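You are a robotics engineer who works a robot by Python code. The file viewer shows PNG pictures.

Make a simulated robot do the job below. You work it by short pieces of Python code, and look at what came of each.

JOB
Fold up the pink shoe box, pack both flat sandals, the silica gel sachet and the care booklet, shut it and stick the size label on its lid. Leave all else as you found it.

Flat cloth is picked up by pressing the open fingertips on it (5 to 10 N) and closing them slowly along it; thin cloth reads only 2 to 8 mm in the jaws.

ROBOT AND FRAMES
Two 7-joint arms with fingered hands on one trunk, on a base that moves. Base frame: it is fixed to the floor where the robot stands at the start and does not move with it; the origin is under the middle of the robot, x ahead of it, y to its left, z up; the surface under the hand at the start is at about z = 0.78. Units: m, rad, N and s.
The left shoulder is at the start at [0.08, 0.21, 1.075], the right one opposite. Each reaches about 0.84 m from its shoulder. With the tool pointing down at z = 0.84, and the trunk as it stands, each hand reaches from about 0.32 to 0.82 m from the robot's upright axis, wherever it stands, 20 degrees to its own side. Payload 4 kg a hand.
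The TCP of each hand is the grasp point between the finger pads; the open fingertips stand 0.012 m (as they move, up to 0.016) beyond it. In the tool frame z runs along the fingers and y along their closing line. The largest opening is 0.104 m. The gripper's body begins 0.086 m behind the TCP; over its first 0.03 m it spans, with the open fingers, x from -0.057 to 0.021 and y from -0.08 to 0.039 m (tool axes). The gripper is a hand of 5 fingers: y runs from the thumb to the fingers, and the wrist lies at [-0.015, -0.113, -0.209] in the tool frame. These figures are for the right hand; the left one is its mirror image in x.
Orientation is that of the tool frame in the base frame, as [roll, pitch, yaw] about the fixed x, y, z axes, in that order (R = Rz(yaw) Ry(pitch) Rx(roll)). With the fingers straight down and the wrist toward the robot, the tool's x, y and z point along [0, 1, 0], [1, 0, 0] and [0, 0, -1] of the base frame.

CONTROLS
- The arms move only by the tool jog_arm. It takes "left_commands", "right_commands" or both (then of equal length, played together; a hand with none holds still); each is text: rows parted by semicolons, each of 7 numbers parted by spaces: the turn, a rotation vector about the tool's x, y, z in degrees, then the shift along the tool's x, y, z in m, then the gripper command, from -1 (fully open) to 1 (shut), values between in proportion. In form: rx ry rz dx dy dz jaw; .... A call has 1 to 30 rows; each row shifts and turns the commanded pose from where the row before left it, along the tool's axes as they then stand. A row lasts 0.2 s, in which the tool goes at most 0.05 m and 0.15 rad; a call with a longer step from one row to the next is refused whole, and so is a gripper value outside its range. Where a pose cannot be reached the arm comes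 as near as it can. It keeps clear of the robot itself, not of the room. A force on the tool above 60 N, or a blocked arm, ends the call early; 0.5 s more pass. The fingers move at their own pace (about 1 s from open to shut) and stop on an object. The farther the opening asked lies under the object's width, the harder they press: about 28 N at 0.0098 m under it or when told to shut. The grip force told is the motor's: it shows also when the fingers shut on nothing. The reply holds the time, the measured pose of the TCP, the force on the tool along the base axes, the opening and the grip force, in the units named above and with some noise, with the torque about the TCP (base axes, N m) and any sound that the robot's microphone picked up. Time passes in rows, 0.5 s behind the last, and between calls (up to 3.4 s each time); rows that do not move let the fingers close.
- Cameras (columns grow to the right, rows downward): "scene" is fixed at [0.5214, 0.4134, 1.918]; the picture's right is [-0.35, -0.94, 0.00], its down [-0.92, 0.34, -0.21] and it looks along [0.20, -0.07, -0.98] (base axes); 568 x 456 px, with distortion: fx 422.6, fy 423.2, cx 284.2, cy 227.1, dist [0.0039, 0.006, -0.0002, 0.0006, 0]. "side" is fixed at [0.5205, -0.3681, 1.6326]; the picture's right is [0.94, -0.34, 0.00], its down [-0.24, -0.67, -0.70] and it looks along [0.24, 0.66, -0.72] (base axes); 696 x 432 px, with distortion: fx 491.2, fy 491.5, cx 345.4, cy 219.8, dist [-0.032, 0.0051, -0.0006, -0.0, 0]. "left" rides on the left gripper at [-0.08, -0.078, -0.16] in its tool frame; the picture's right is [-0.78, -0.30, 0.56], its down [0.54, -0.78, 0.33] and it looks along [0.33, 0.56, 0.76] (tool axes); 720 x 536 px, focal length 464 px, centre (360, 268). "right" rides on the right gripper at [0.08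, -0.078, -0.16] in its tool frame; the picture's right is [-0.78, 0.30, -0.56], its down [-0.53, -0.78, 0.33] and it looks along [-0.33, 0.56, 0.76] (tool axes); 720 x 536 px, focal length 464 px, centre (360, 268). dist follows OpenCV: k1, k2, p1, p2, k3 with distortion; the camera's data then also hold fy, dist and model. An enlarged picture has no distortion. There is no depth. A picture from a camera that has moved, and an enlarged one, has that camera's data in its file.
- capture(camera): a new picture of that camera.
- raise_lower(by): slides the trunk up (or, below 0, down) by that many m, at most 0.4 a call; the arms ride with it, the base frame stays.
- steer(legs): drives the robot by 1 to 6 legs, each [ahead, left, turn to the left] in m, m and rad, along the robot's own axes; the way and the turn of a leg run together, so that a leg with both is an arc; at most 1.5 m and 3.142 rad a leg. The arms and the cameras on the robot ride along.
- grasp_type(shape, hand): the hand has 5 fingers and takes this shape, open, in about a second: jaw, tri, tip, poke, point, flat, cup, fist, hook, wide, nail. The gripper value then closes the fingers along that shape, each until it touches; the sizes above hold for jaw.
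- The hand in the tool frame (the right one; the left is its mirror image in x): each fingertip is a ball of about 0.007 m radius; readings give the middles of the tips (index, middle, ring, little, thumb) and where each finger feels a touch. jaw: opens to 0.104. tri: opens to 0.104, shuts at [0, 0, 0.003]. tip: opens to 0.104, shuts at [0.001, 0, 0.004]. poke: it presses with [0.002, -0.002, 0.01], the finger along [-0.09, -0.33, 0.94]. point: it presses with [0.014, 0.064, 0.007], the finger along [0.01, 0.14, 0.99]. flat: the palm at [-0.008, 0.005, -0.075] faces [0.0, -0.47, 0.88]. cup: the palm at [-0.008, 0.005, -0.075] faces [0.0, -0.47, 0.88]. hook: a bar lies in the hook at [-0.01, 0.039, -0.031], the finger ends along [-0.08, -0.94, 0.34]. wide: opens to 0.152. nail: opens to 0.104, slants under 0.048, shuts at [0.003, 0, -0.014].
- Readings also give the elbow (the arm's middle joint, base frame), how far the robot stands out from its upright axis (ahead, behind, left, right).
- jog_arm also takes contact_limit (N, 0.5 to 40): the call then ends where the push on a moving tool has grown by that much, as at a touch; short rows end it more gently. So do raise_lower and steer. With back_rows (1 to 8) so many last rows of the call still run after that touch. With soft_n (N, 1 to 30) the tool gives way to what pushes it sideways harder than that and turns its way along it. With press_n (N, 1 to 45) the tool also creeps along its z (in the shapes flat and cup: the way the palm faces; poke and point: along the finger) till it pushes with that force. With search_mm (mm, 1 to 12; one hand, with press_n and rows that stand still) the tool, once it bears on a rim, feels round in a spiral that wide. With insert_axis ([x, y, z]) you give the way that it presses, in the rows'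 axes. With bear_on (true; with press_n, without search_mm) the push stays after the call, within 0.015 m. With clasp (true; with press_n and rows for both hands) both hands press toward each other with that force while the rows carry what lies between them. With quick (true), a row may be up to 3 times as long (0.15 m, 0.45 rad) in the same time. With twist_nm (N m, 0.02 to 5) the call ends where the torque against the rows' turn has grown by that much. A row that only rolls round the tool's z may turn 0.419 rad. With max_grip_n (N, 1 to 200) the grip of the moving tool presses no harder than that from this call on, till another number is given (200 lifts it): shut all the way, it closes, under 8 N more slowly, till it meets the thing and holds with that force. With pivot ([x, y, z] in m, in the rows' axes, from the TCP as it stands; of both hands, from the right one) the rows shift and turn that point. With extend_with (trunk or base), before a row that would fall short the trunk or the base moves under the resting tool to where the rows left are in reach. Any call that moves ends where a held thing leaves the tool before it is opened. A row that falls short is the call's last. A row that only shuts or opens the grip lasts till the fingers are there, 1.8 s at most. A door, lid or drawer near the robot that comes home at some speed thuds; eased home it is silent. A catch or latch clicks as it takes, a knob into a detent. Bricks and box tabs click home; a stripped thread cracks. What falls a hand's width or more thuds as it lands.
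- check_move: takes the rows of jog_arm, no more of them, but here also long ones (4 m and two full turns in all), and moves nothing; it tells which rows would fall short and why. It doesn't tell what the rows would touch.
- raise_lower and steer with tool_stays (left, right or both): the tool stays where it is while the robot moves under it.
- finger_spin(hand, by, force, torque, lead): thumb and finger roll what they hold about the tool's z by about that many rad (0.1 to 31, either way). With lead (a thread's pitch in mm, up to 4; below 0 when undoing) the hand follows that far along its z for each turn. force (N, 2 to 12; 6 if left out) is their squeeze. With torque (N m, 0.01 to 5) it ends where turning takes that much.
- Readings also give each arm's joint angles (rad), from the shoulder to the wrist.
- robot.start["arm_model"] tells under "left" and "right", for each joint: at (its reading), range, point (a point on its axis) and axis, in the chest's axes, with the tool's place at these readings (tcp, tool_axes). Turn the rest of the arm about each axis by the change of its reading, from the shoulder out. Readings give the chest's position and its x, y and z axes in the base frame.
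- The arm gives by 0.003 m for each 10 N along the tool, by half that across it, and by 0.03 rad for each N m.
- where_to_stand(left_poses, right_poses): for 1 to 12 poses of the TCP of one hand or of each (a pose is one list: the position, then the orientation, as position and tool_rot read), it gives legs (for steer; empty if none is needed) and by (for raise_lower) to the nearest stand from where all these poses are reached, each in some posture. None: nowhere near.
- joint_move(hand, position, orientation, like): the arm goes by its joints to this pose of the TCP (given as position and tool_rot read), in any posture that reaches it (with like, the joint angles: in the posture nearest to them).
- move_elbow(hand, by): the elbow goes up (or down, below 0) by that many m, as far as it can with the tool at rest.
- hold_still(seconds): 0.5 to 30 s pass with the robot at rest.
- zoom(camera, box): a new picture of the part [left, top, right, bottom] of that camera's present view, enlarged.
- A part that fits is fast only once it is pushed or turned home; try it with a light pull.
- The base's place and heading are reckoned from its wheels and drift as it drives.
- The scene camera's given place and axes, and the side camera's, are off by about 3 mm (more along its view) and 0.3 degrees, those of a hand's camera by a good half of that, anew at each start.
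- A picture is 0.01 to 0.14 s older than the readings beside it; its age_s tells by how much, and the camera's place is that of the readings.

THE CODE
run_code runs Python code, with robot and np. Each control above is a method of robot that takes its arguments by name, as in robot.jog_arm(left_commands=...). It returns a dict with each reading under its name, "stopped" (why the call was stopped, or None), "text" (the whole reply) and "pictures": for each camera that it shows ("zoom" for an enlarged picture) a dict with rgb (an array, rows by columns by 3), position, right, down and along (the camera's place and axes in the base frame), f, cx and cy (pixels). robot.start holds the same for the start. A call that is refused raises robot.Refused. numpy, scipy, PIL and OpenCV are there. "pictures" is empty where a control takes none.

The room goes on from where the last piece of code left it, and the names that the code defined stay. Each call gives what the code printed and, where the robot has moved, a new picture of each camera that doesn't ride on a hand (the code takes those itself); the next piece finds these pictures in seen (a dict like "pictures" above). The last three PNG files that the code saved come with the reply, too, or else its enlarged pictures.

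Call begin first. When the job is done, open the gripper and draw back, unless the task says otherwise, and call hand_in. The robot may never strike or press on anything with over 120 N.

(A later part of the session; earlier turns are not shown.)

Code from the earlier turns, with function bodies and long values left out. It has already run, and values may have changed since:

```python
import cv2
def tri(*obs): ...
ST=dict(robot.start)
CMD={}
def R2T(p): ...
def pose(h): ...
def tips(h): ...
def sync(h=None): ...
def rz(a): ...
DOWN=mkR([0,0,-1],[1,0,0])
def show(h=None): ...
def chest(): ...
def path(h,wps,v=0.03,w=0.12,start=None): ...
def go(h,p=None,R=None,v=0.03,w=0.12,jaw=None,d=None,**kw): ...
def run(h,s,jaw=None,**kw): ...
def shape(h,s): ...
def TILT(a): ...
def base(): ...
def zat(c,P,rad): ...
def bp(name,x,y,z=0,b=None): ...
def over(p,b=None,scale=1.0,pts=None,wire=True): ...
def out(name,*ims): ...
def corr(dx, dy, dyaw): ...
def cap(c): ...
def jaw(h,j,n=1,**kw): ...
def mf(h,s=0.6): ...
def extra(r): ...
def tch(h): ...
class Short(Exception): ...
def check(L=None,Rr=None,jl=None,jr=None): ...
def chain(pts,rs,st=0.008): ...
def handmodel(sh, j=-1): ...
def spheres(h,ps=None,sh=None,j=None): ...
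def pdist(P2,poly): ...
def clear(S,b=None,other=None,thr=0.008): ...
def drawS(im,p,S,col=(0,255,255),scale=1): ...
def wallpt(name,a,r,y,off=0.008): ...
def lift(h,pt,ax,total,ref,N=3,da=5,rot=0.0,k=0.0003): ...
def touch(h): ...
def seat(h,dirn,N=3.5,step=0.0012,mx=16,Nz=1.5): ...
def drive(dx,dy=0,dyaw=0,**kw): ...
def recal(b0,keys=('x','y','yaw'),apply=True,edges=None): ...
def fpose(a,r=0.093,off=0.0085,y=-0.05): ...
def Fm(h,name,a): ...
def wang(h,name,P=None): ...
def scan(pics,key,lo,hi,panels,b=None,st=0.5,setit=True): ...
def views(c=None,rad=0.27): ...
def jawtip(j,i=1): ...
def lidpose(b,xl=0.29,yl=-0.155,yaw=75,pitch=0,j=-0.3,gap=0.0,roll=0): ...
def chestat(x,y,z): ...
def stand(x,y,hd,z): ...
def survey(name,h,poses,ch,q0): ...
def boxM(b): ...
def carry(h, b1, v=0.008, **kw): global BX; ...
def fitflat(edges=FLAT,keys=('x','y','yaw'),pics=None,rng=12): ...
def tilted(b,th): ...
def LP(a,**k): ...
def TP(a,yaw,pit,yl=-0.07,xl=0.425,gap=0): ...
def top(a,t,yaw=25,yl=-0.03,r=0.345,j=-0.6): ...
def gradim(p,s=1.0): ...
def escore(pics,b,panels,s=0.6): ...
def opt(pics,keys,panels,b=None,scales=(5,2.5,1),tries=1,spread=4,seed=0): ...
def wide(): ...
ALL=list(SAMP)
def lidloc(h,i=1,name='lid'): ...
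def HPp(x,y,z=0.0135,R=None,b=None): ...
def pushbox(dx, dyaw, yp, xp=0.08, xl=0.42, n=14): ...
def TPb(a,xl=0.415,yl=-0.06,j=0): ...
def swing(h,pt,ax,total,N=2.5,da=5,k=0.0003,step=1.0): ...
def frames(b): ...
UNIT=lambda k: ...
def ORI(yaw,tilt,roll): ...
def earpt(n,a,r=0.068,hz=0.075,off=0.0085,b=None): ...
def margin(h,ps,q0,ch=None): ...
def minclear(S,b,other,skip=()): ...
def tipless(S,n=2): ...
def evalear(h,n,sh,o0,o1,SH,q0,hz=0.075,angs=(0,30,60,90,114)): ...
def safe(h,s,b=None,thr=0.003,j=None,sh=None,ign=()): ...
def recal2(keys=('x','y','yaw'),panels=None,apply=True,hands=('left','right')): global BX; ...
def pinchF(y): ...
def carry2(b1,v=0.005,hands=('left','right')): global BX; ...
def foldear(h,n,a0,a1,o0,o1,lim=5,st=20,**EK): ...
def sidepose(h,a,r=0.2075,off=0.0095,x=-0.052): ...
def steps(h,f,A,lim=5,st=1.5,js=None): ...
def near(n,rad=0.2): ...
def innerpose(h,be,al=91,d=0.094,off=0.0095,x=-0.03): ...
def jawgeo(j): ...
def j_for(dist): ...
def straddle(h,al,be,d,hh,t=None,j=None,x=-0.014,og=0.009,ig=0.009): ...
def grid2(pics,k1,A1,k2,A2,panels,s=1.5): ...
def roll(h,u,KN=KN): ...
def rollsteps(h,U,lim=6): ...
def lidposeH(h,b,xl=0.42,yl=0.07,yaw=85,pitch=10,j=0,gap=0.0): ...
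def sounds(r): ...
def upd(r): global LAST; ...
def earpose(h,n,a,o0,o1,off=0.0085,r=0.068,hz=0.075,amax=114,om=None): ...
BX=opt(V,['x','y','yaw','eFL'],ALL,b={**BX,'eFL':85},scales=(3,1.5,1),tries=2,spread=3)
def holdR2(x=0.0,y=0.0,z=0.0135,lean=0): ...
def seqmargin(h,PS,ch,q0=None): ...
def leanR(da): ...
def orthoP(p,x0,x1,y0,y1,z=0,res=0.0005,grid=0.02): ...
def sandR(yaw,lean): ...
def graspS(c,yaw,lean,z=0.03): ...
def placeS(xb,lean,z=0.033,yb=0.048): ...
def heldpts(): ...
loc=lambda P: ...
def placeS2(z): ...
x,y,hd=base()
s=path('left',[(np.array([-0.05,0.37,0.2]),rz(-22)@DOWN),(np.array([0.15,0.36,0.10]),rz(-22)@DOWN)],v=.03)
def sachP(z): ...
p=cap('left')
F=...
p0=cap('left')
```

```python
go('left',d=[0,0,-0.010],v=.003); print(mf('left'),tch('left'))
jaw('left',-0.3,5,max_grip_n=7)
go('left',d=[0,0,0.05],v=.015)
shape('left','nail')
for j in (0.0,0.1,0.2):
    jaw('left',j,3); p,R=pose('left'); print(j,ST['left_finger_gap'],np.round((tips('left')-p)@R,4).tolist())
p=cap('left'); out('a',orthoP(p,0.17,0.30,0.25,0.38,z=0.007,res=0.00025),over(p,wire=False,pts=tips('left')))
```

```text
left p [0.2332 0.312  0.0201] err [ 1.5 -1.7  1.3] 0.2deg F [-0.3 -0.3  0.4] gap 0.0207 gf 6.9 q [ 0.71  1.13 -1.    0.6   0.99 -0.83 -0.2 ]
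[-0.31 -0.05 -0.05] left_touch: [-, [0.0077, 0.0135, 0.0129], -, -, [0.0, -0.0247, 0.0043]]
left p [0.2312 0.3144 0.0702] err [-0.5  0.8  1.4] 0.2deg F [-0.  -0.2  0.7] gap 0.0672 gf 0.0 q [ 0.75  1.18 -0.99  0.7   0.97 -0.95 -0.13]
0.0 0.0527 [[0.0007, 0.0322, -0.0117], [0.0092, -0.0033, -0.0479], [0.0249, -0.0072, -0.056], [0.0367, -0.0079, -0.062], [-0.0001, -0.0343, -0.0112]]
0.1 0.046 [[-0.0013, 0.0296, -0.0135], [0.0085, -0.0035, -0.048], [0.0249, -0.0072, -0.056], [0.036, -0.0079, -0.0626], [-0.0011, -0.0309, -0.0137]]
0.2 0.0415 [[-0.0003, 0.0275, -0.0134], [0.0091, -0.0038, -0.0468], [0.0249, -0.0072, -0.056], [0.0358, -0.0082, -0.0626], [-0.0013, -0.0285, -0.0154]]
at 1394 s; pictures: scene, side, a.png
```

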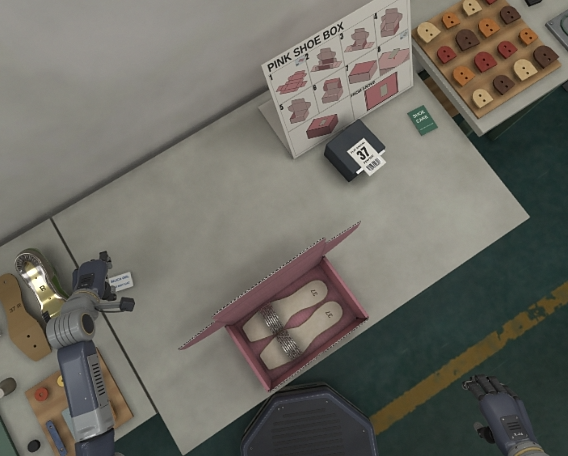

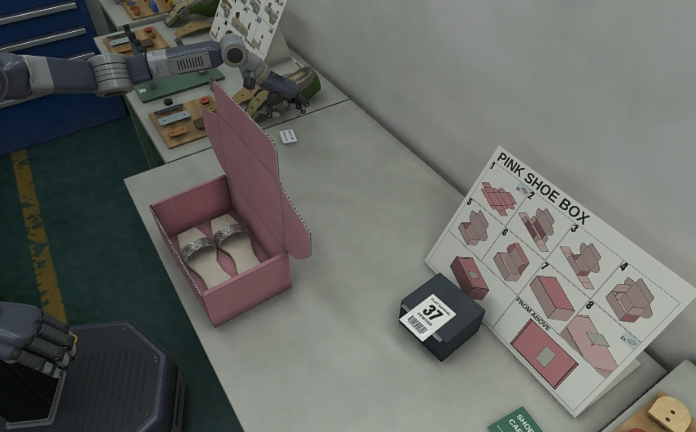

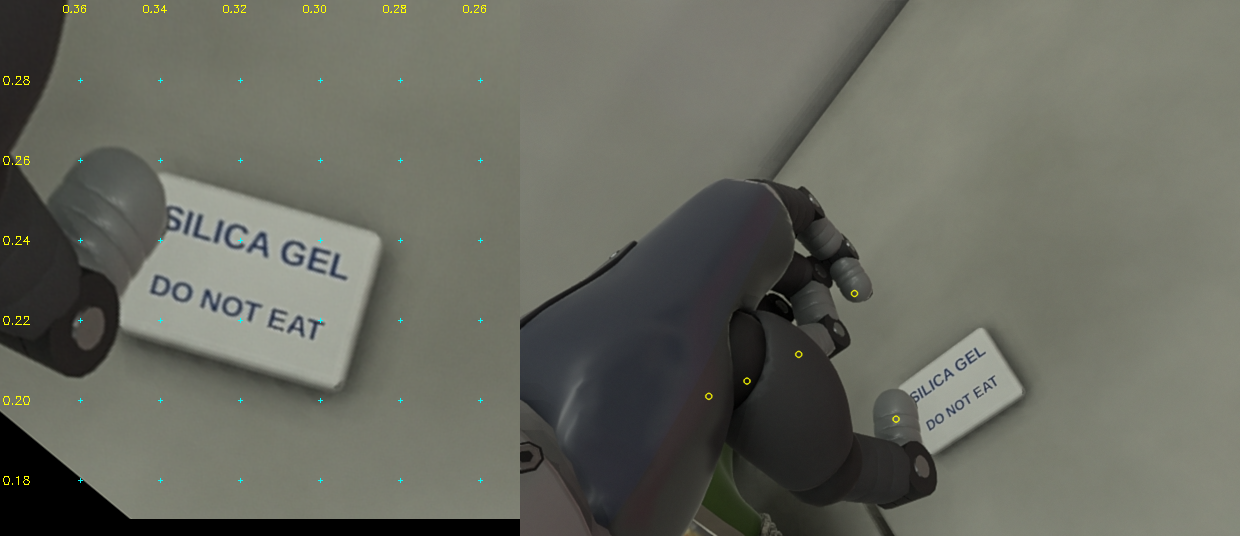

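```python
jaw('left',0.0,3)
def sachP(z): R=rz(-15.5)@DOWN; return (np.array([0.230,0.318,z])-R@np.array([0.0003,-0.001,0]),R)
run('left',path('left',[sachP(0.02)],v=.015)); run('left',path('left',[sachP(0.001)],v=.004),contact_limit=5)
r=jaw('left',0.0,8,press_n=3); show('left'); print(tch('left'),tips('left')[[0,4]])
p0=cap('left')
sync('left')
r=jaw('left',1,8,press_n=3,max_grip_n=5); show('left'); print(tch('left'),tips('left')[[0,4]])
p1=cap('left'); sync('left')
go('left',d=[0,0,0.024],v=.008); print(mf('left'),tch('left'))
out('a',p0['rgb'],p1['rgb']); out('b',cap('left')['rgb'],zat('side',np.array([0.23,0.318,0.02]),0.06)['rgb'])
```

```text
left p [0.2313 0.3176 0.0214] err [0.4 0.2 1.4] 0.1deg F [ 0.  -0.8 -0.2] gap 0.0517 gf 0.1 q [ 0.72  1.13 -1.04  0.64  0.89 -0.85  0.02]
left p [0.2318 0.318  0.0019] err [0.9 0.6 0.9] 0.2deg F [-0.2  1.1 -0.3] gap 0.0517 gf 0.1 q [ 0.7   1.11 -1.03  0.59  0.89 -0.81 -0.01]
left p [ 0.2313  0.3167 -0.0021] err [0. 0. 0.] 0.0deg F [-0.2  0.1  3.5] gap 0.0513 gf 0.0 q [ 0.69  1.11 -1.03  0.57  0.9  -0.79 -0.02]
left_touch: [[-0.0037, 0.0309, -0.0025], -, -, -, [0.0039, -0.0282, -0.0028]] [[0.2625 0.3079 0.0087]
 [0.1985 0.3254 0.01  ]]
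left p [ 0.2313  0.3181 -0.0071] err [0. 0. 0.] 0.0deg F [0.4 1.  4. ] gap 0.0361 gf 5.1 q [ 0.68  1.1  -1.03  0.56  0.9  -0.78 -0.03]
left_touch: [[-0.0021, 0.0194, -0.0144], -, -, -, [-0.0003, -0.0201, -0.0144]] [[0.255  0.3098 0.0083]
 [0.2055 0.3225 0.0083]]
left p [0.2318 0.3162 0.0146] err [ 0.5 -1.9 -2.3] 0.1deg F [ 1.   0.6 -0.1] gap 0.0358 gf 5.5 q [ 0.71  1.12 -1.03  0.62  0.88 -0.84  0.  ]
[-0.09  0.17 -0.24] left_touch: [[-0.002, 0.0198, -0.0141], -, -, -, [-0.0026, -0.0199, -0.0121]]
at 1403 s; pictures: scene, side, a.png, b.png
```

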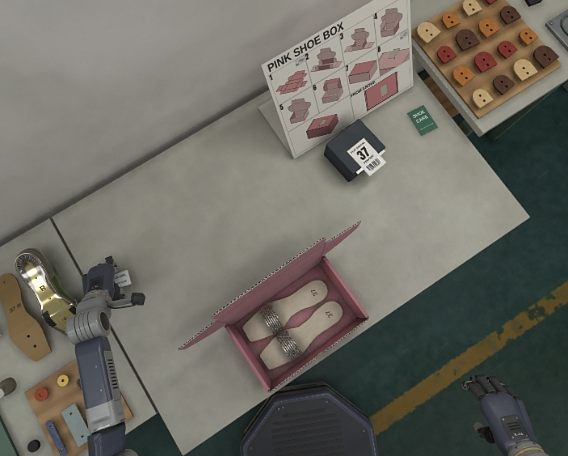

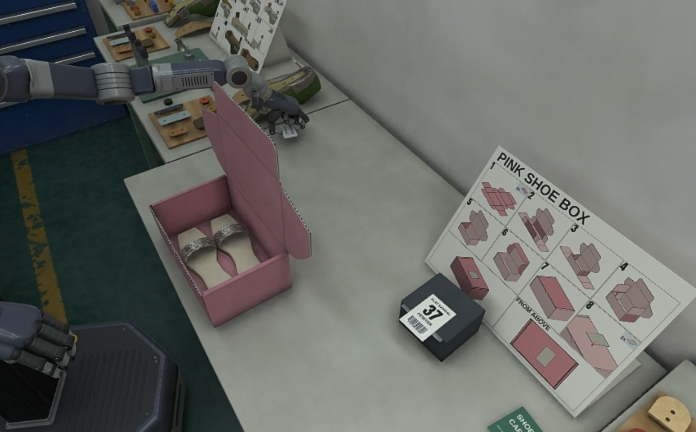

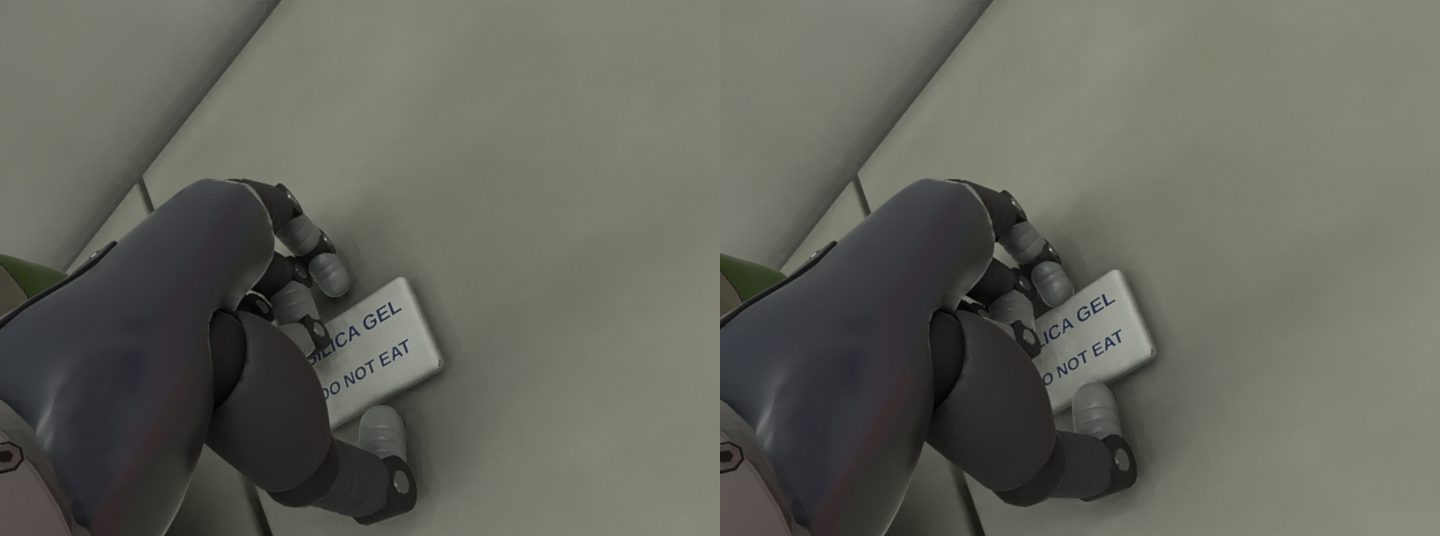

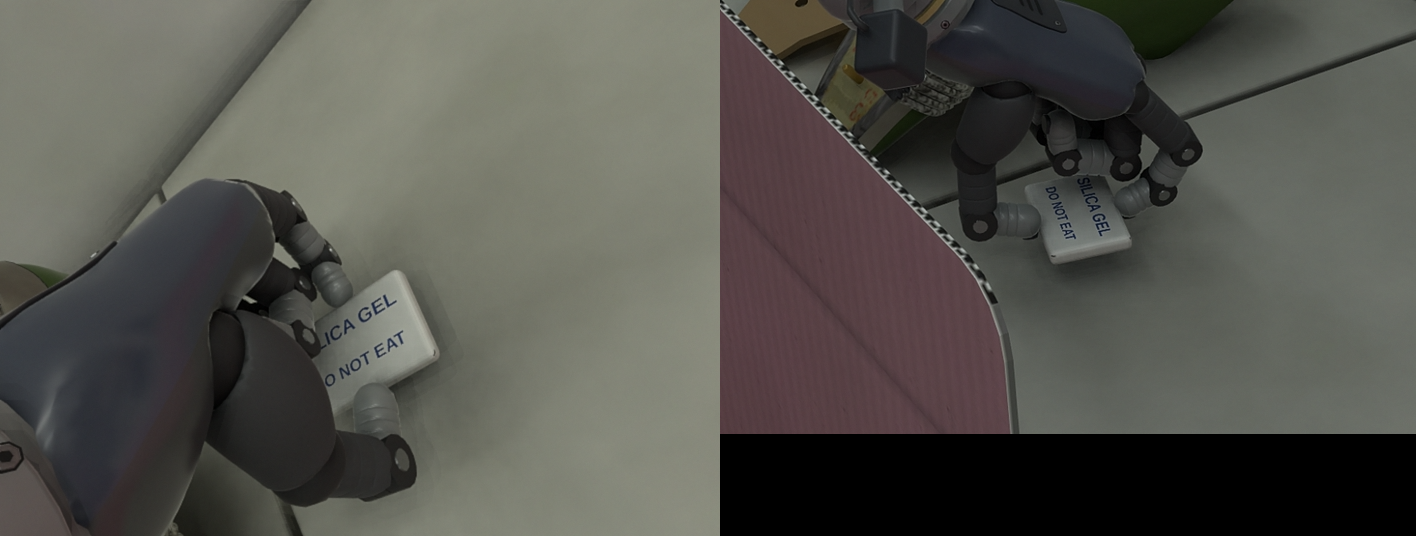

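```python
def sachD(z): return (bp('floor',-0.033,-0.028,z),rz(-80)@DOWN)
W=[(np.array([0.22,0.32,0.10]),rz(-16)@DOWN),(np.array([0.05,0.36,0.12]),rz(-30)@DOWN),(np.array([-0.07,0.33,0.13]),rz(-70)@DOWN),(np.array([-0.12,0.2,0.14]),rz(-80)@DOWN),sachD(0.14)]
s=path('left',W,v=.018,w=.06); print(len(s),safe('left',s),check(L=s[:30]))
print(seqmargin('left',s[::4],chest()))
```

```text
49 True True
[0.62 0.78 0.82 0.66 0.52 0.45 0.39 0.41 0.56 0.62 0.71 0.83 0.86]
at 1403 s; pictures: scene, side
```

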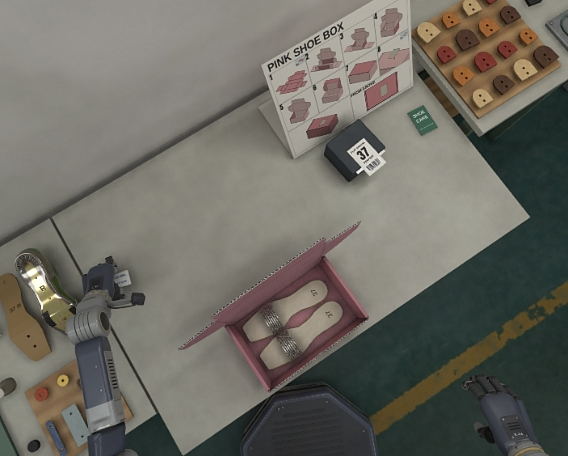

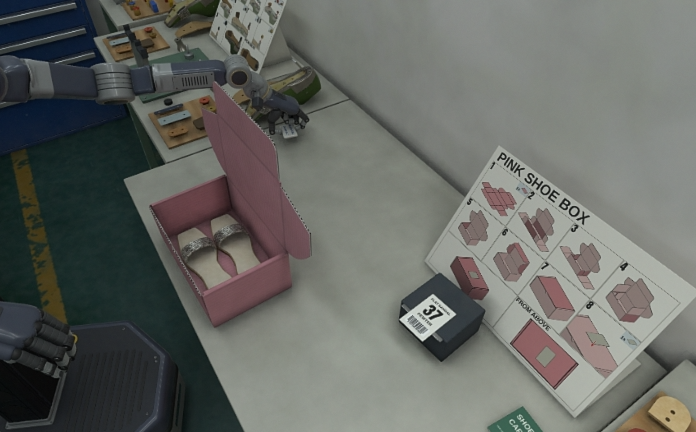

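```python
s=path('left',W[:3]+[(np.array([-0.13,0.2,0.15]),rz(-80)@DOWN)],v=.018,w=.06); run('left',s); print(tch('left'))
H=[cap('left')]; bh=opt(H,['x','y','yaw'],ALL,scales=(10,6,3,1.5,0.8),tries=4,spread=8)
out('a',over(H[0],BX),over(H[0],bh))
```

```text
left p [-0.1283  0.1984  0.1489] err [ 1.7 -1.6 -1.1] 0.5deg F [-0.2  0.4  0.4] gap 0.0342 gf 5.4 q [ 1.14  0.95 -1.2   2.01  1.28 -1.49 -0.27]
left_touch: [[-0.0029, 0.0202, -0.0135], -, -, -, [-0.0011, -0.0201, -0.0123]]
opt {'x': -0.1136, 'y': -0.0046, 'yaw': 0.9} [np.float64(1.69), np.float64(1.69), np.float64(1.69), np.float64(1.69)]
at 1412 s; pictures: scene, side, a.png
```

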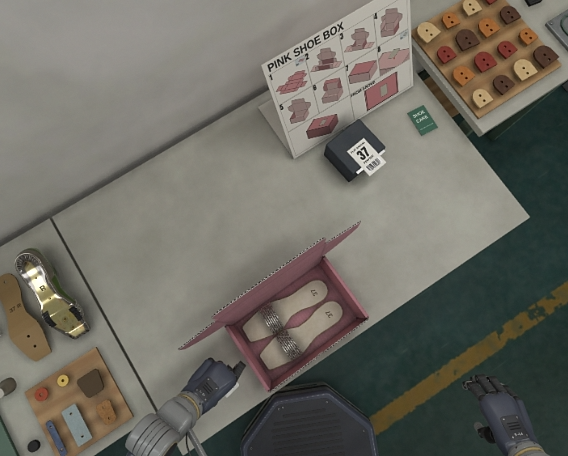

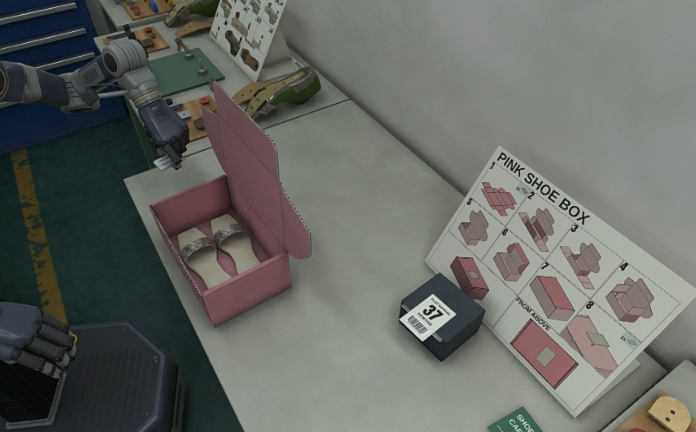

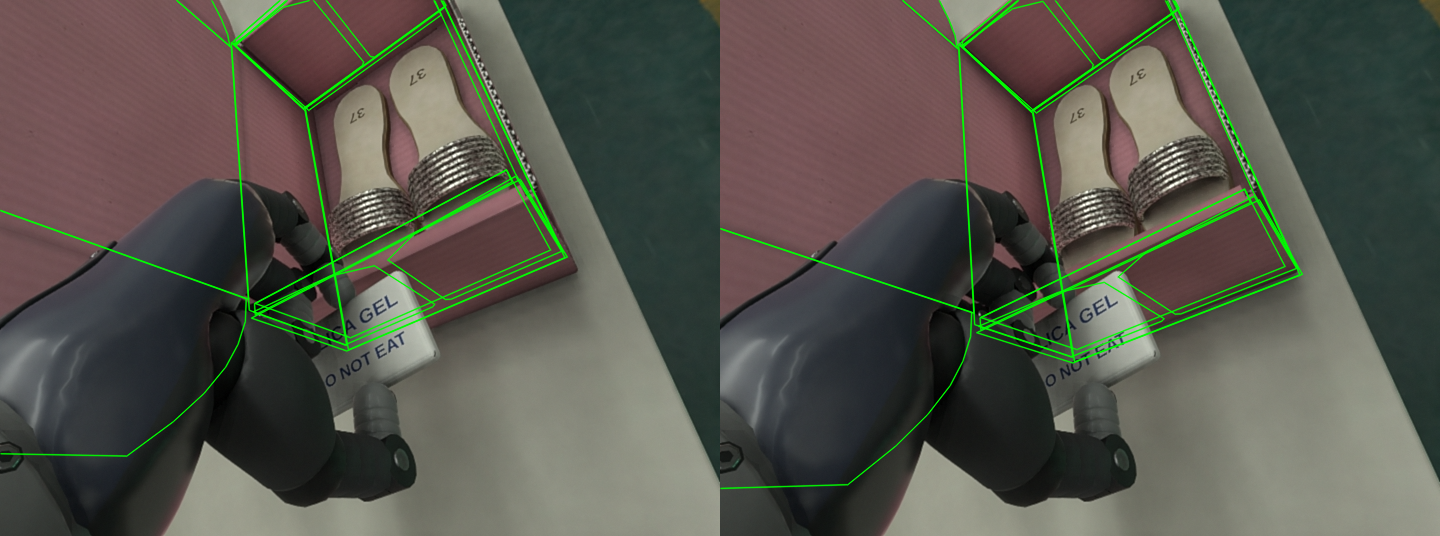

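```python
def corrfrom(bh,bs=None):
    bs=bs or BX; dyaw=bh['yaw']-bs['yaw']; t=np.array([bh['x'],bh['y'],0])-rz(dyaw)@np.array([bs['x'],bs['y'],0]); print('corr',t,dyaw); corr(t[0],t[1],dyaw)
corrfrom(bh)
s=path('left',[sachD(0.14),sachD(0.05)],v=.015,w=.06); assert safe('left',s); run('left',s)
p0=over(cap('left'),BX)
r=run('left',path('left',[sachD(0.009)],v=.004),contact_limit=5); print(r['stopped'],mf('left'),tch('left'))
p1=cap('left')['rgb']
out('a',p0,p1)
```

```text
corr [-0.0066  0.0112  0.    ] -1.0897211272777212
left p [-0.1379 -0.0496  0.0485] err [ 0.8 -2.7 -2. ] 0.4deg F [-0.6  0.  -0.1] gap 0.0342 gf 5.1 q [ 0.37  0.96 -1.32  1.49  0.91 -1.09  0.04]
left p [-0.1375 -0.0481  0.008 ] err [ 1.2 -1.1 -1.5] 0.4deg F [-0.1  0.2  1.8] gap 0.0343 gf 5.1 q [ 0.38  0.88 -1.35  1.43  0.87 -1.   -0.01]
None [0.66 0.66 1.44] left_touch: [[-0.0018, 0.0197, -0.0137], -, -, -, [-0.0011, -0.0205, -0.0123]]
at 1420 s; pictures: scene, side, a.png
```

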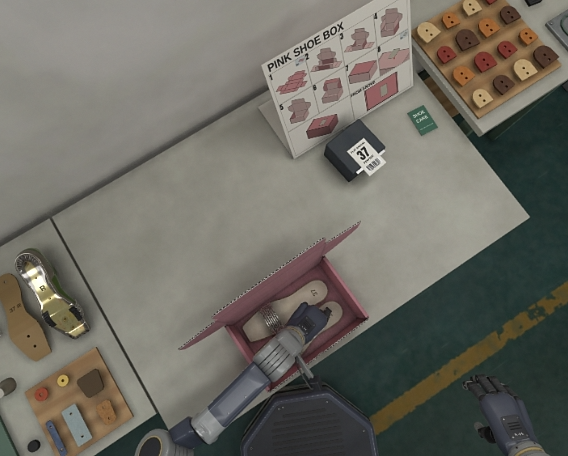

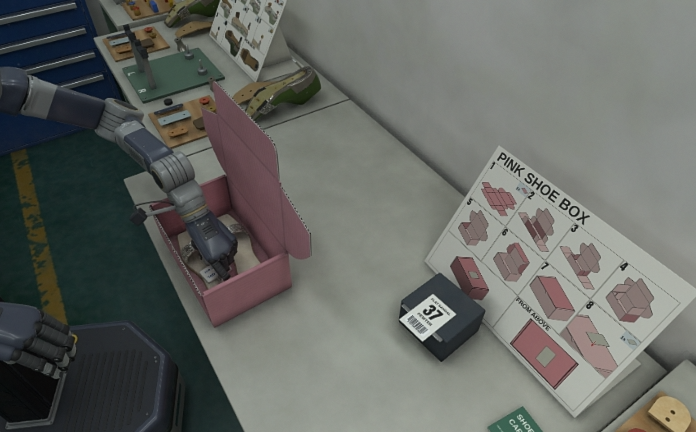

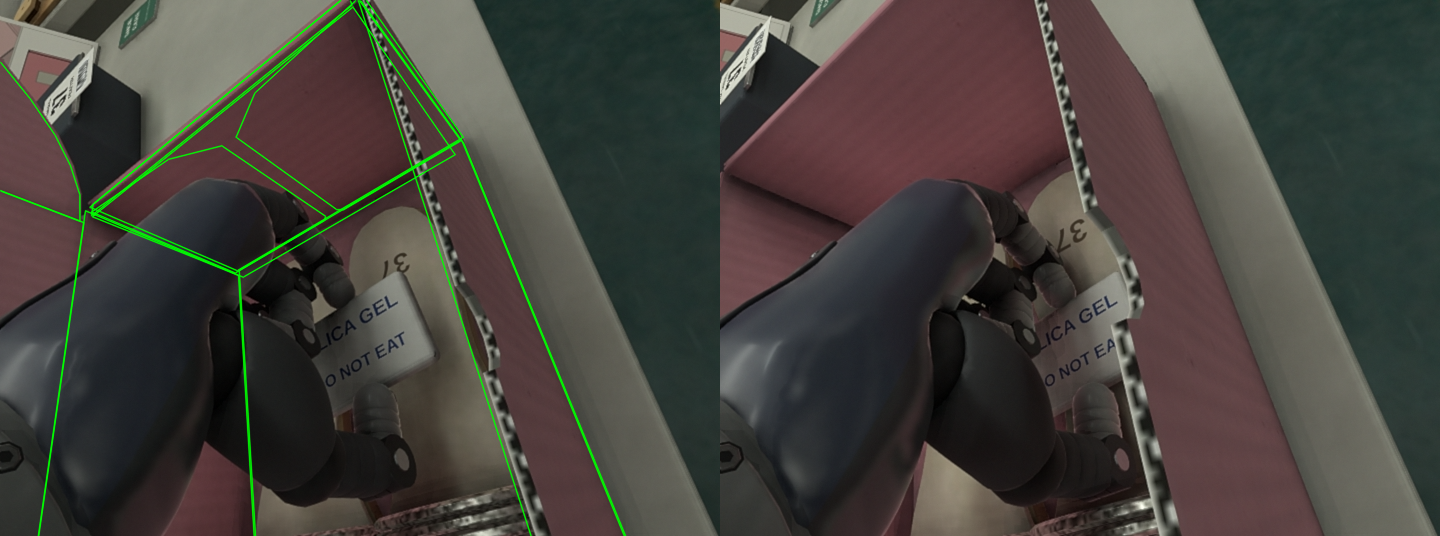

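```python
go('left',d=[0,0,0.002],v=.002,quiet=True)
jaw('left',0.08,4); print(mf('left'),tch('left'))
go('left',d=[0,0,0.03],v=.006); 
s=path('left',[sachD(0.15),(np.array([-0.16,0.22,0.2]),rz(-70)@DOWN)],v=.025); assert safe('left',s); run('left',s)
def inside():
    S1=zat('scene',bp('floor',0,0,0.02),0.16); im=orthoP(S1,BX['x']-0.115,BX['x']+0.115,BX['y']-0.165,BX['y']+0.165,z=0.013)
    Q=np.array([bp('floor',x,y,0) for x,y in((-0.088,-0.1335),(-0.088,0.1335),(0.088,0.1335),(0.088,-0.1335))])
    cv2.polylines(im,[np.c_[(BX['y']+0.165-Q[:,1])/0.0005,(BX['x']+0.115-Q[:,0])/0.0005].round().astype(np.int32)],True,(0,255,0),1); return im
c=np.array([0.167,-0.635,0.003]); A=[zat('scene',c,0.09),zat('side',c+np.array([0.02,0.02,0]),0.07)]
out('a',inside(),*[orthoP(p,0.09,0.30,-0.73,-0.56,z=0.004,res=0.0004) for p in A])
out('b',zat('scene',np.array([0.17,-0.7,0]),0.3)['rgb'],A[0]['rgb'],A[1]['rgb'])
```

```text
[ 0.04 -0.49  0.  ] None
left p [-0.1355 -0.0472  0.0416] err [ 3.2 -0.3  0.1] 0.4deg F [ 0.1  0.4 -0.9] gap 0.0478 gf 0.0 q [ 0.38  0.95 -1.32  1.48  0.9  -1.07  0.03]
left p [-0.1585  0.2185  0.201 ] err [ 1.5 -1.5  1. ] 0.3deg F [-0.4  0.4  0.1] gap 0.0478 gf 0.0 q [ 1.22  1.   -1.04  2.21  1.36 -1.65 -0.03]
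at 1429 s; pictures: scene, side, a.png, b.png
```

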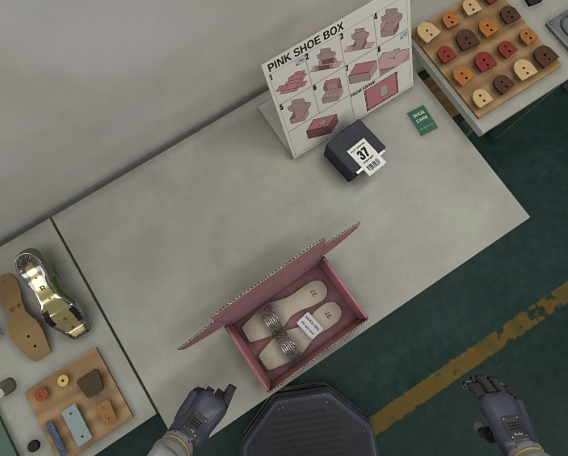

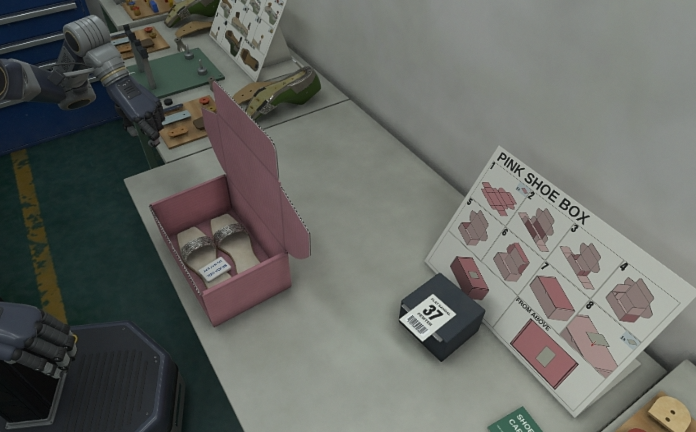

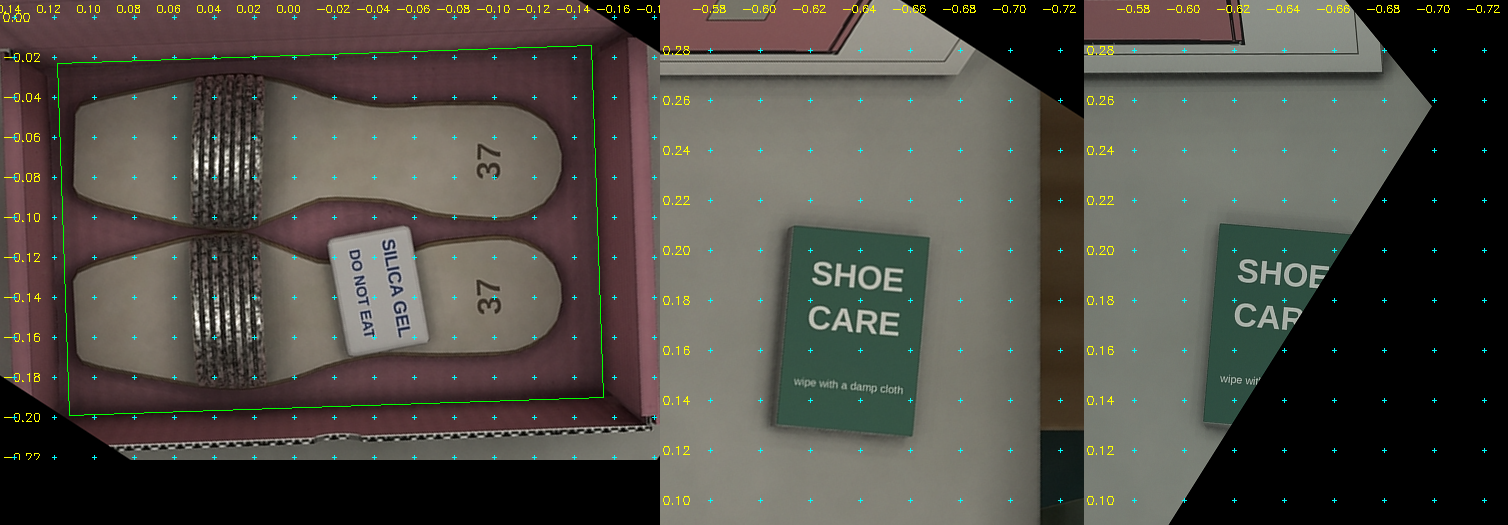

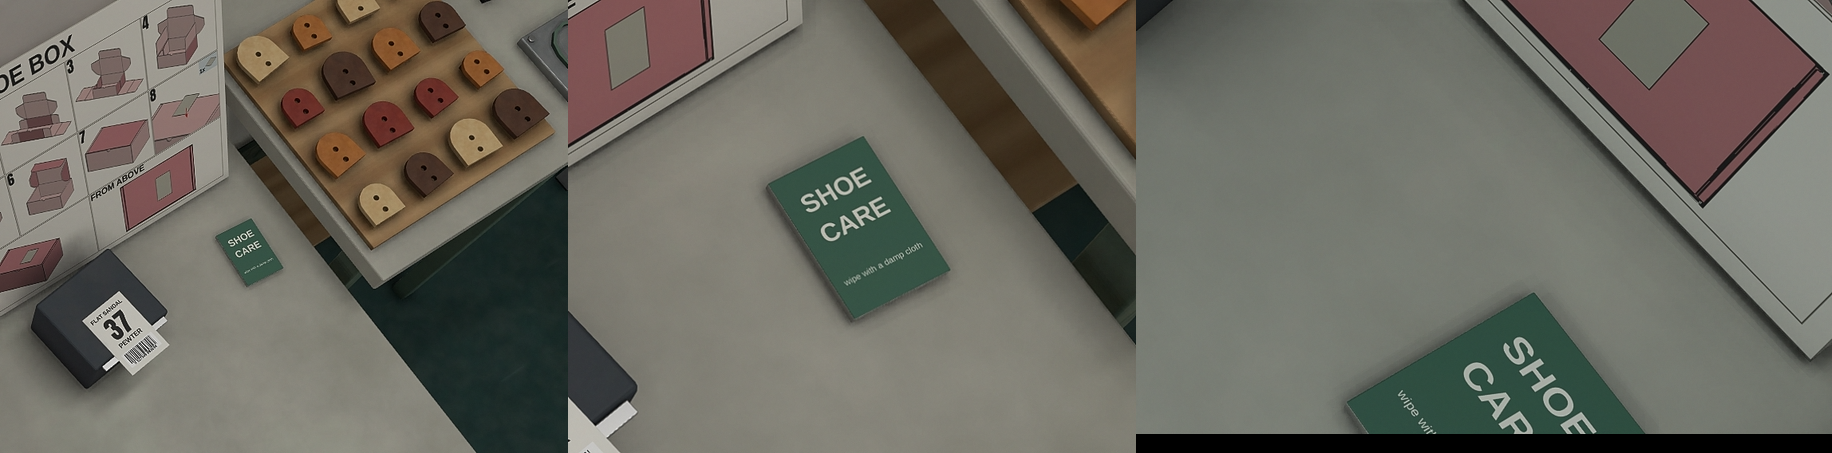

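```python
for j in (-0.4,-0.3,-0.2,-0.1,0.0):
    jaw('left',j,3); p,R=pose('left'); print(j,ST['left_finger_gap'],np.round((tips('left')[[0,4]]-p)@R,4).tolist())
def bookP(z,c=(0.168,-0.637),yaw=-94.5): return (np.array([c[0],c[1],z]),rz(yaw)@DOWN)
PS=[(np.array([0.05,-0.6,0.15]),rz(-80)@DOWN),bookP(0.1),bookP(-0.005),bookP(0.1),(np.array([-0.05,-0.5,0.12]),rz(-70)@DOWN),(np.array([-0.13,-0.3,0.15]),rz(-30)@DOWN),(bp('floor',0,-0.08,0.15),rz(-10)@DOWN),(bp('floor',0,-0.08,0.02),rz(-10)@DOWN)]
for bx,by,hd in ((-0.56,-0.58,-45),(-0.56,-0.62,-35),(-0.56,-0.68,-35),(-0.56,-0.62,-50)):
    for z in (0.30,0.38): print(bx,by,hd,z,seqmargin('left',PS,stand(bx,by,hd,z)))
PS=[(np.array([0.05,-0.66,0.15]),rz(70)@DOWN),bookP(0.1,yaw=85.5),bookP(-0.005,yaw=85.5),bookP(0.1,yaw=85.5),(np.array([-0.05,-0.5,0.12]),rz(85)@DOWN),(np.array([-0.13,-0.3,0.15]),rz(85)@DOWN),(bp('floor',0,-0.07,0.15),rz(90)@DOWN),(bp('floor',0,-0.07,0.02),rz(90)@DOWN)]
for bx,by,hd in ((-0.56,-0.58,45),(-0.56,-0.52,45),(-0.56,-0.62,55),(-0.56,-0.68,45)):
    for z in (0.30,0.38): print('R',bx,by,hd,z,seqmargin('right',PS,stand(bx,by,hd,z)))
```

```text
-0.4 0.0718 [[-0.0001, 0.0426, 0.0041], [-0.0003, -0.0441, 0.0031]]
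-0.3 0.0669 [[-0.0004, 0.0417, 0.0012], [-0.0015, -0.0426, 0.0004]]
-0.2 0.0628 [[0.0003, 0.0383, -0.003], [0.0001, -0.0383, -0.0044]]
-0.1 0.0564 [[0.001, 0.0348, -0.0066], [-0.0002, -0.0362, -0.0081]]
0.0 0.0538 [[-0.0002, 0.0313, -0.0094], [0.0002, -0.0318, -0.0113]]
-0.56 -0.58 -45 0.3 [ 0.42  0.44  0.58  0.44  0.08 -1.   -1.    0.03]
-0.56 -0.58 -45 0.38 [ 0.43  0.53  0.38  0.52  0.05 -1.   -1.    0.2 ]
-0.56 -0.62 -35 0.3 [ 0.46  0.43  0.39  0.42  0.17 -1.   -1.    0.11]
-0.56 -0.62 -35 0.38 [ 0.53  0.44  0.09  0.44  0.16 -1.    0.03  0.26]
-0.56 -0.68 -35 0.3 [ 0.39  0.37  0.39  0.37  0.08 -1.    0.03  0.2 ]
-0.56 -0.68 -35 0.38 [ 0.46  0.44  0.09  0.44  0.09 -1.    0.12  0.24]
-0.56 -0.62 -50 0.3 [ 0.26  0.38  0.51  0.38 -1.   -1.    0.11  0.21]
-0.56 -0.62 -50 0.38 [ 0.24  0.45  0.47  0.46 -1.   -1.    0.06  0.16]
R -0.56 -0.58 45 0.3 [0.23 0.4  0.54 0.41 0.43 0.71 0.63 0.68]
R -0.56 -0.58 45 0.38 [0.21 0.48 0.56 0.48 0.4  0.7  0.72 0.55]
R -0.56 -0.52 45 0.3 [0.16 0.33 0.47 0.34 0.26 0.64 0.68 0.94]
R -0.56 -0.52 45 0.38 [0.17 0.4  0.44 0.41 0.24 0.62 0.85 0.92]
R -0.56 -0.62 55 0.3 [0.13 0.35 0.42 0.36 0.31 0.65 0.65 0.71]
R -0.56 -0.62 55 0.38 [0.17 0.39 0.51 0.4  0.33 0.6  0.75 0.58]
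R -0.56 -0.68 45 0.3 [ 0.42  0.52  0.65  0.51  0.67  0.7  -1.   -1.  ]
R -0.56 -0.68 45 0.38 [ 0.38  0.61  0.6   0.6   0.7   0.8  -1.   -1.  ]
at 1435 s; pictures: scene, side
```

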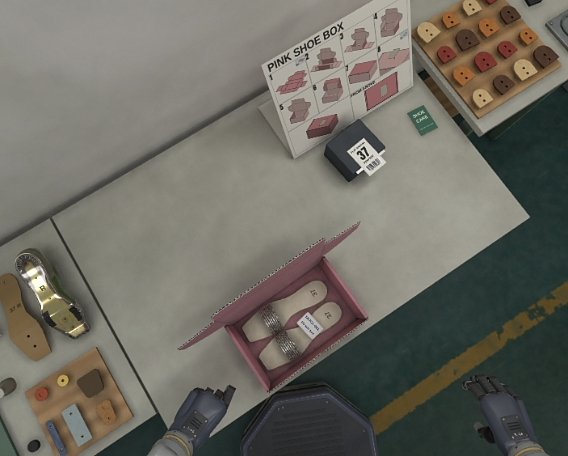

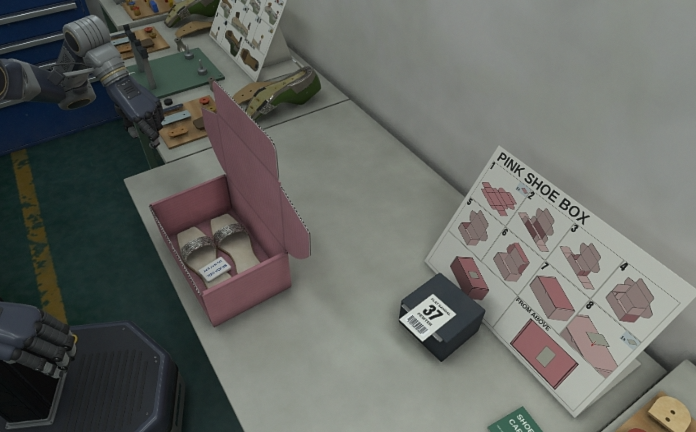

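```python
def rel(a,l,z):
    x,y,hd=base(); c,s_=np.cos(hd),np.sin(hd); return np.array([x+c*a-s_*l,y+s_*a+c*l,z])
def driveto(x1=None,y1=None,hd1=None):
    x,y,hd=base()
    if hd1 is not None: drive(0,0,np.radians(hd1)-hd)
    else: drive((x if x1 is None else x1)-x,(y if y1 is None else y1)-y,0)
hd=np.degrees(base()[2])
s=path('left',[(rel(0.30,0.36,0.24),rz(hd)@DOWN)],v=.03); assert safe('left',s); run('left',s)
driveto(-0.68,None); driveto(hd1=0); driveto(-0.68,-0.60); driveto(hd1=42); driveto(-0.565,-0.60)
shape('right','nail'); jaw('right',-0.3,1)
s=path('right',[(np.array([-0.02,-0.72,0.17]),rz(65)@DOWN),(np.array([0.08,-0.74,0.11]),rz(85)@DOWN)],v=.03); run('right',s)
p=cap('right'); out('a',orthoP(p,0.09,0.30,-0.76,-0.56,z=0.004,res=0.0004),p['rgb'])
```

```text
left p [-0.1519  0.4014  0.2394] err [ 0.8 -2.7 -0.6] 0.3deg F [-0.2  0.2  0. ] gap 0.0522 gf 0.0 q [ 1.76  1.04 -0.78  2.3   1.4  -1.87  0.22]
base [-0.674   0.2039 -0.4394] None
base [-0.6837  0.2028  0.0206] None
base [-0.6759 -0.6001  0.0076] None
base [-0.6723 -0.5969  0.7686] None
base [-0.5687 -0.6026  0.7666] None
right p [ 0.0813 -0.7385  0.1096] err [ 1.3  1.5 -0.4] 0.2deg F [ 0.4  0.1 -0.7] gap 0.0672 gf 0.0 q [ 1.56  1.06 -0.92  1.17  1.46 -1.71 -1.26]
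at 1454 s; pictures: scene, side, a.png
```

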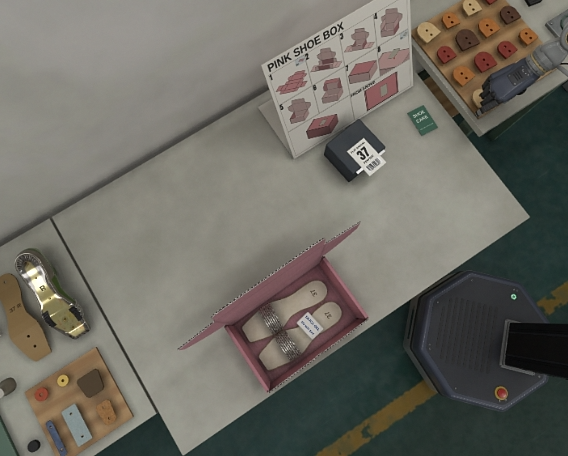

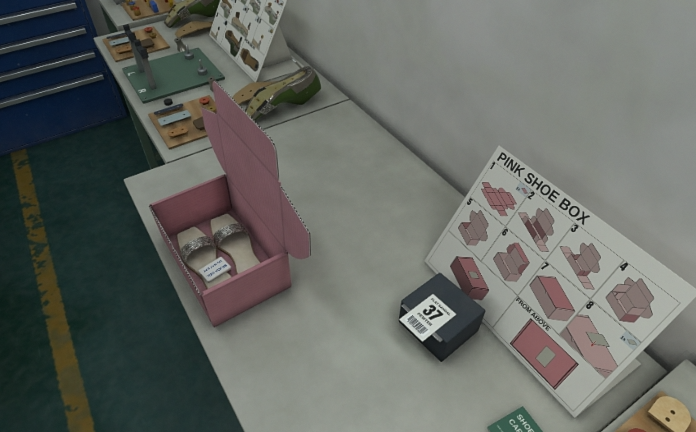

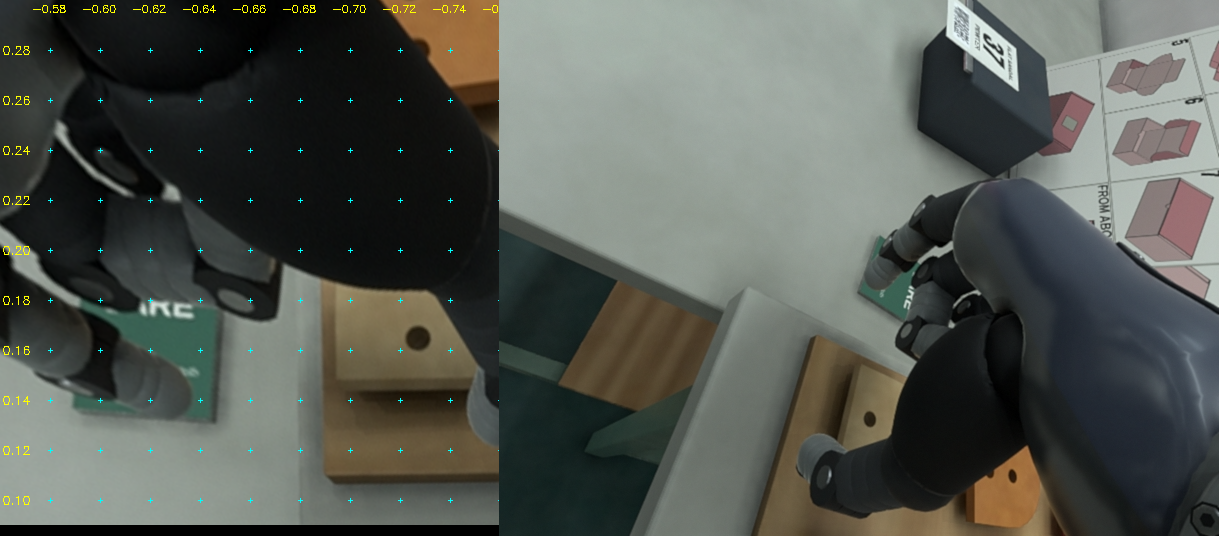

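```python
pA=p
go('right',d=[0,0,0.05],v=.02); go('right',d=[0.02,0.12,0],v=.03)
pB=cap('right'); SC=zat('scene',np.array([0.1,-0.72,0.05]),0.14)
out('a',pA['rgb'],pB['rgb']); out('b',SC['rgb'],orthoP(pB,0.09,0.30,-0.76,-0.56,z=0.004,res=0.0004))
```

```text
right p [ 0.0804 -0.738   0.1596] err [ 0.4  2.  -0.4] 0.3deg F [ 0.   0.  -0.5] gap 0.0672 gf 0.0 q [ 1.55  1.15 -0.89  1.2   1.52 -1.77 -1.18]
right p [ 0.099  -0.6181  0.1603] err [-1.   1.9  0.3] 0.3deg F [-0.1 -0.3  0. ] gap 0.0672 gf 0.1 q [ 1.31  1.16 -0.92  1.22  1.47 -1.62 -0.96]
at 1457 s; pictures: scene, side, a.png, b.png
```

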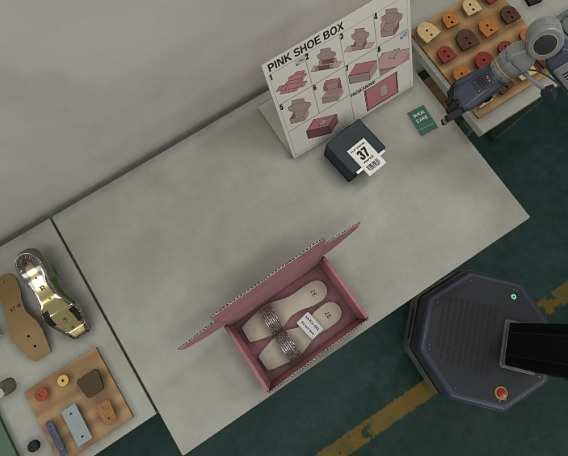

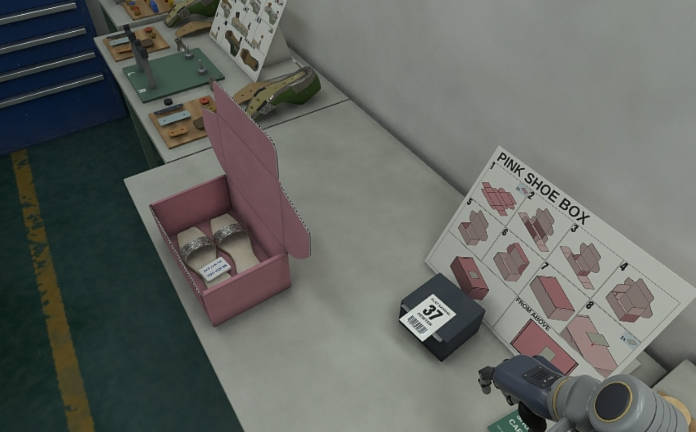

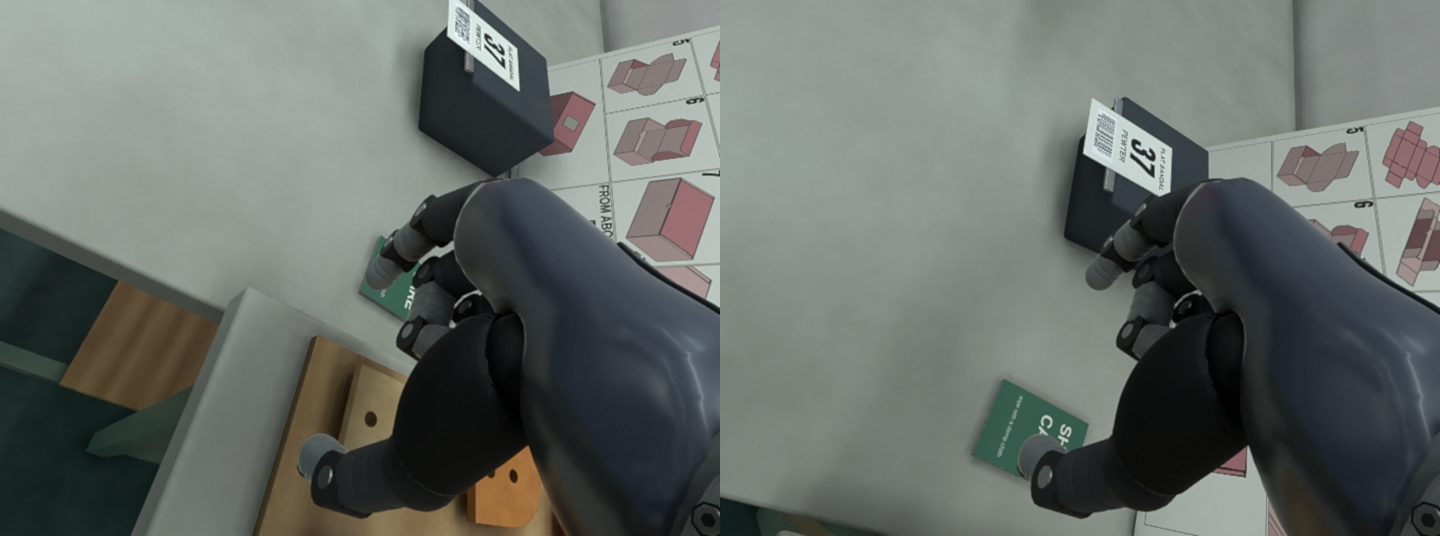

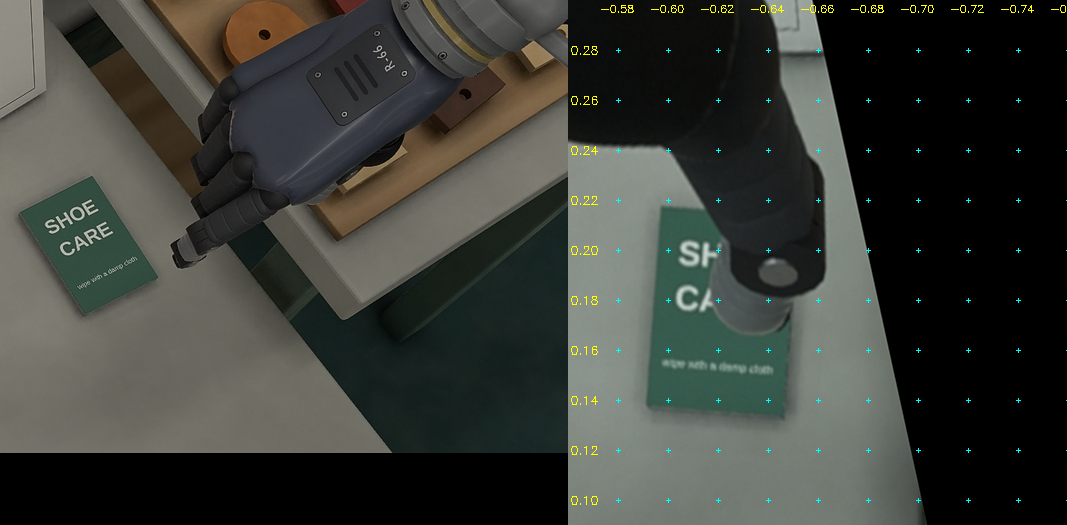

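```python
corr(0.0075,0.015,0)
pA2=dict(pA); pA2['position']=pA['position']-np.array([0.0075,0.015,0])
print('table corner',tri((pA2,247,288),(SC,357,303)))
print('board corner',tri((pA2,317,336),(SC,343,231)))
print('tip hole',tri((pA2,371,419),(SC,371,152)))
def bookP(z,c=(0.168,-0.637),yaw=85.5): return (np.array([c[0],c[1],z]),rz(yaw)@DOWN)
S=spheres('right',bookP(-0.005),'nail',-0.3)
for k,X in S.items():
    m=X[:,1]-X[:,3]<-0.70
    if m.any(): print(k,np.round(X[m][np.argmin(X[m][:,2]-X[m][:,3])],3))
print(R2T(ST['right_elbow']))
```

```text
table corner (array([ 0.0364, -0.7221,  0.0549]), [0.00042359394258855066, 0.00042359394258859696])
board corner (array([ 0.0757, -0.7347,  0.0685]), [0.0011208232125241124, 0.0011208232125241872])
tip hole (array([ 0.1046, -0.7679,  0.0873]), [0.0006678279884982082, 0.0006678279884981975])
palm [ 0.164 -0.68   0.119  0.02 ]
wrist [ 0.178 -0.706  0.153  0.037]
cam [ 0.074 -0.715  0.167  0.024]
thumb [ 0.163 -0.694  0.014  0.008]
[-0.1485 -0.866   0.2466]
at 1457 s; pictures: none, as the robot has not moved
```

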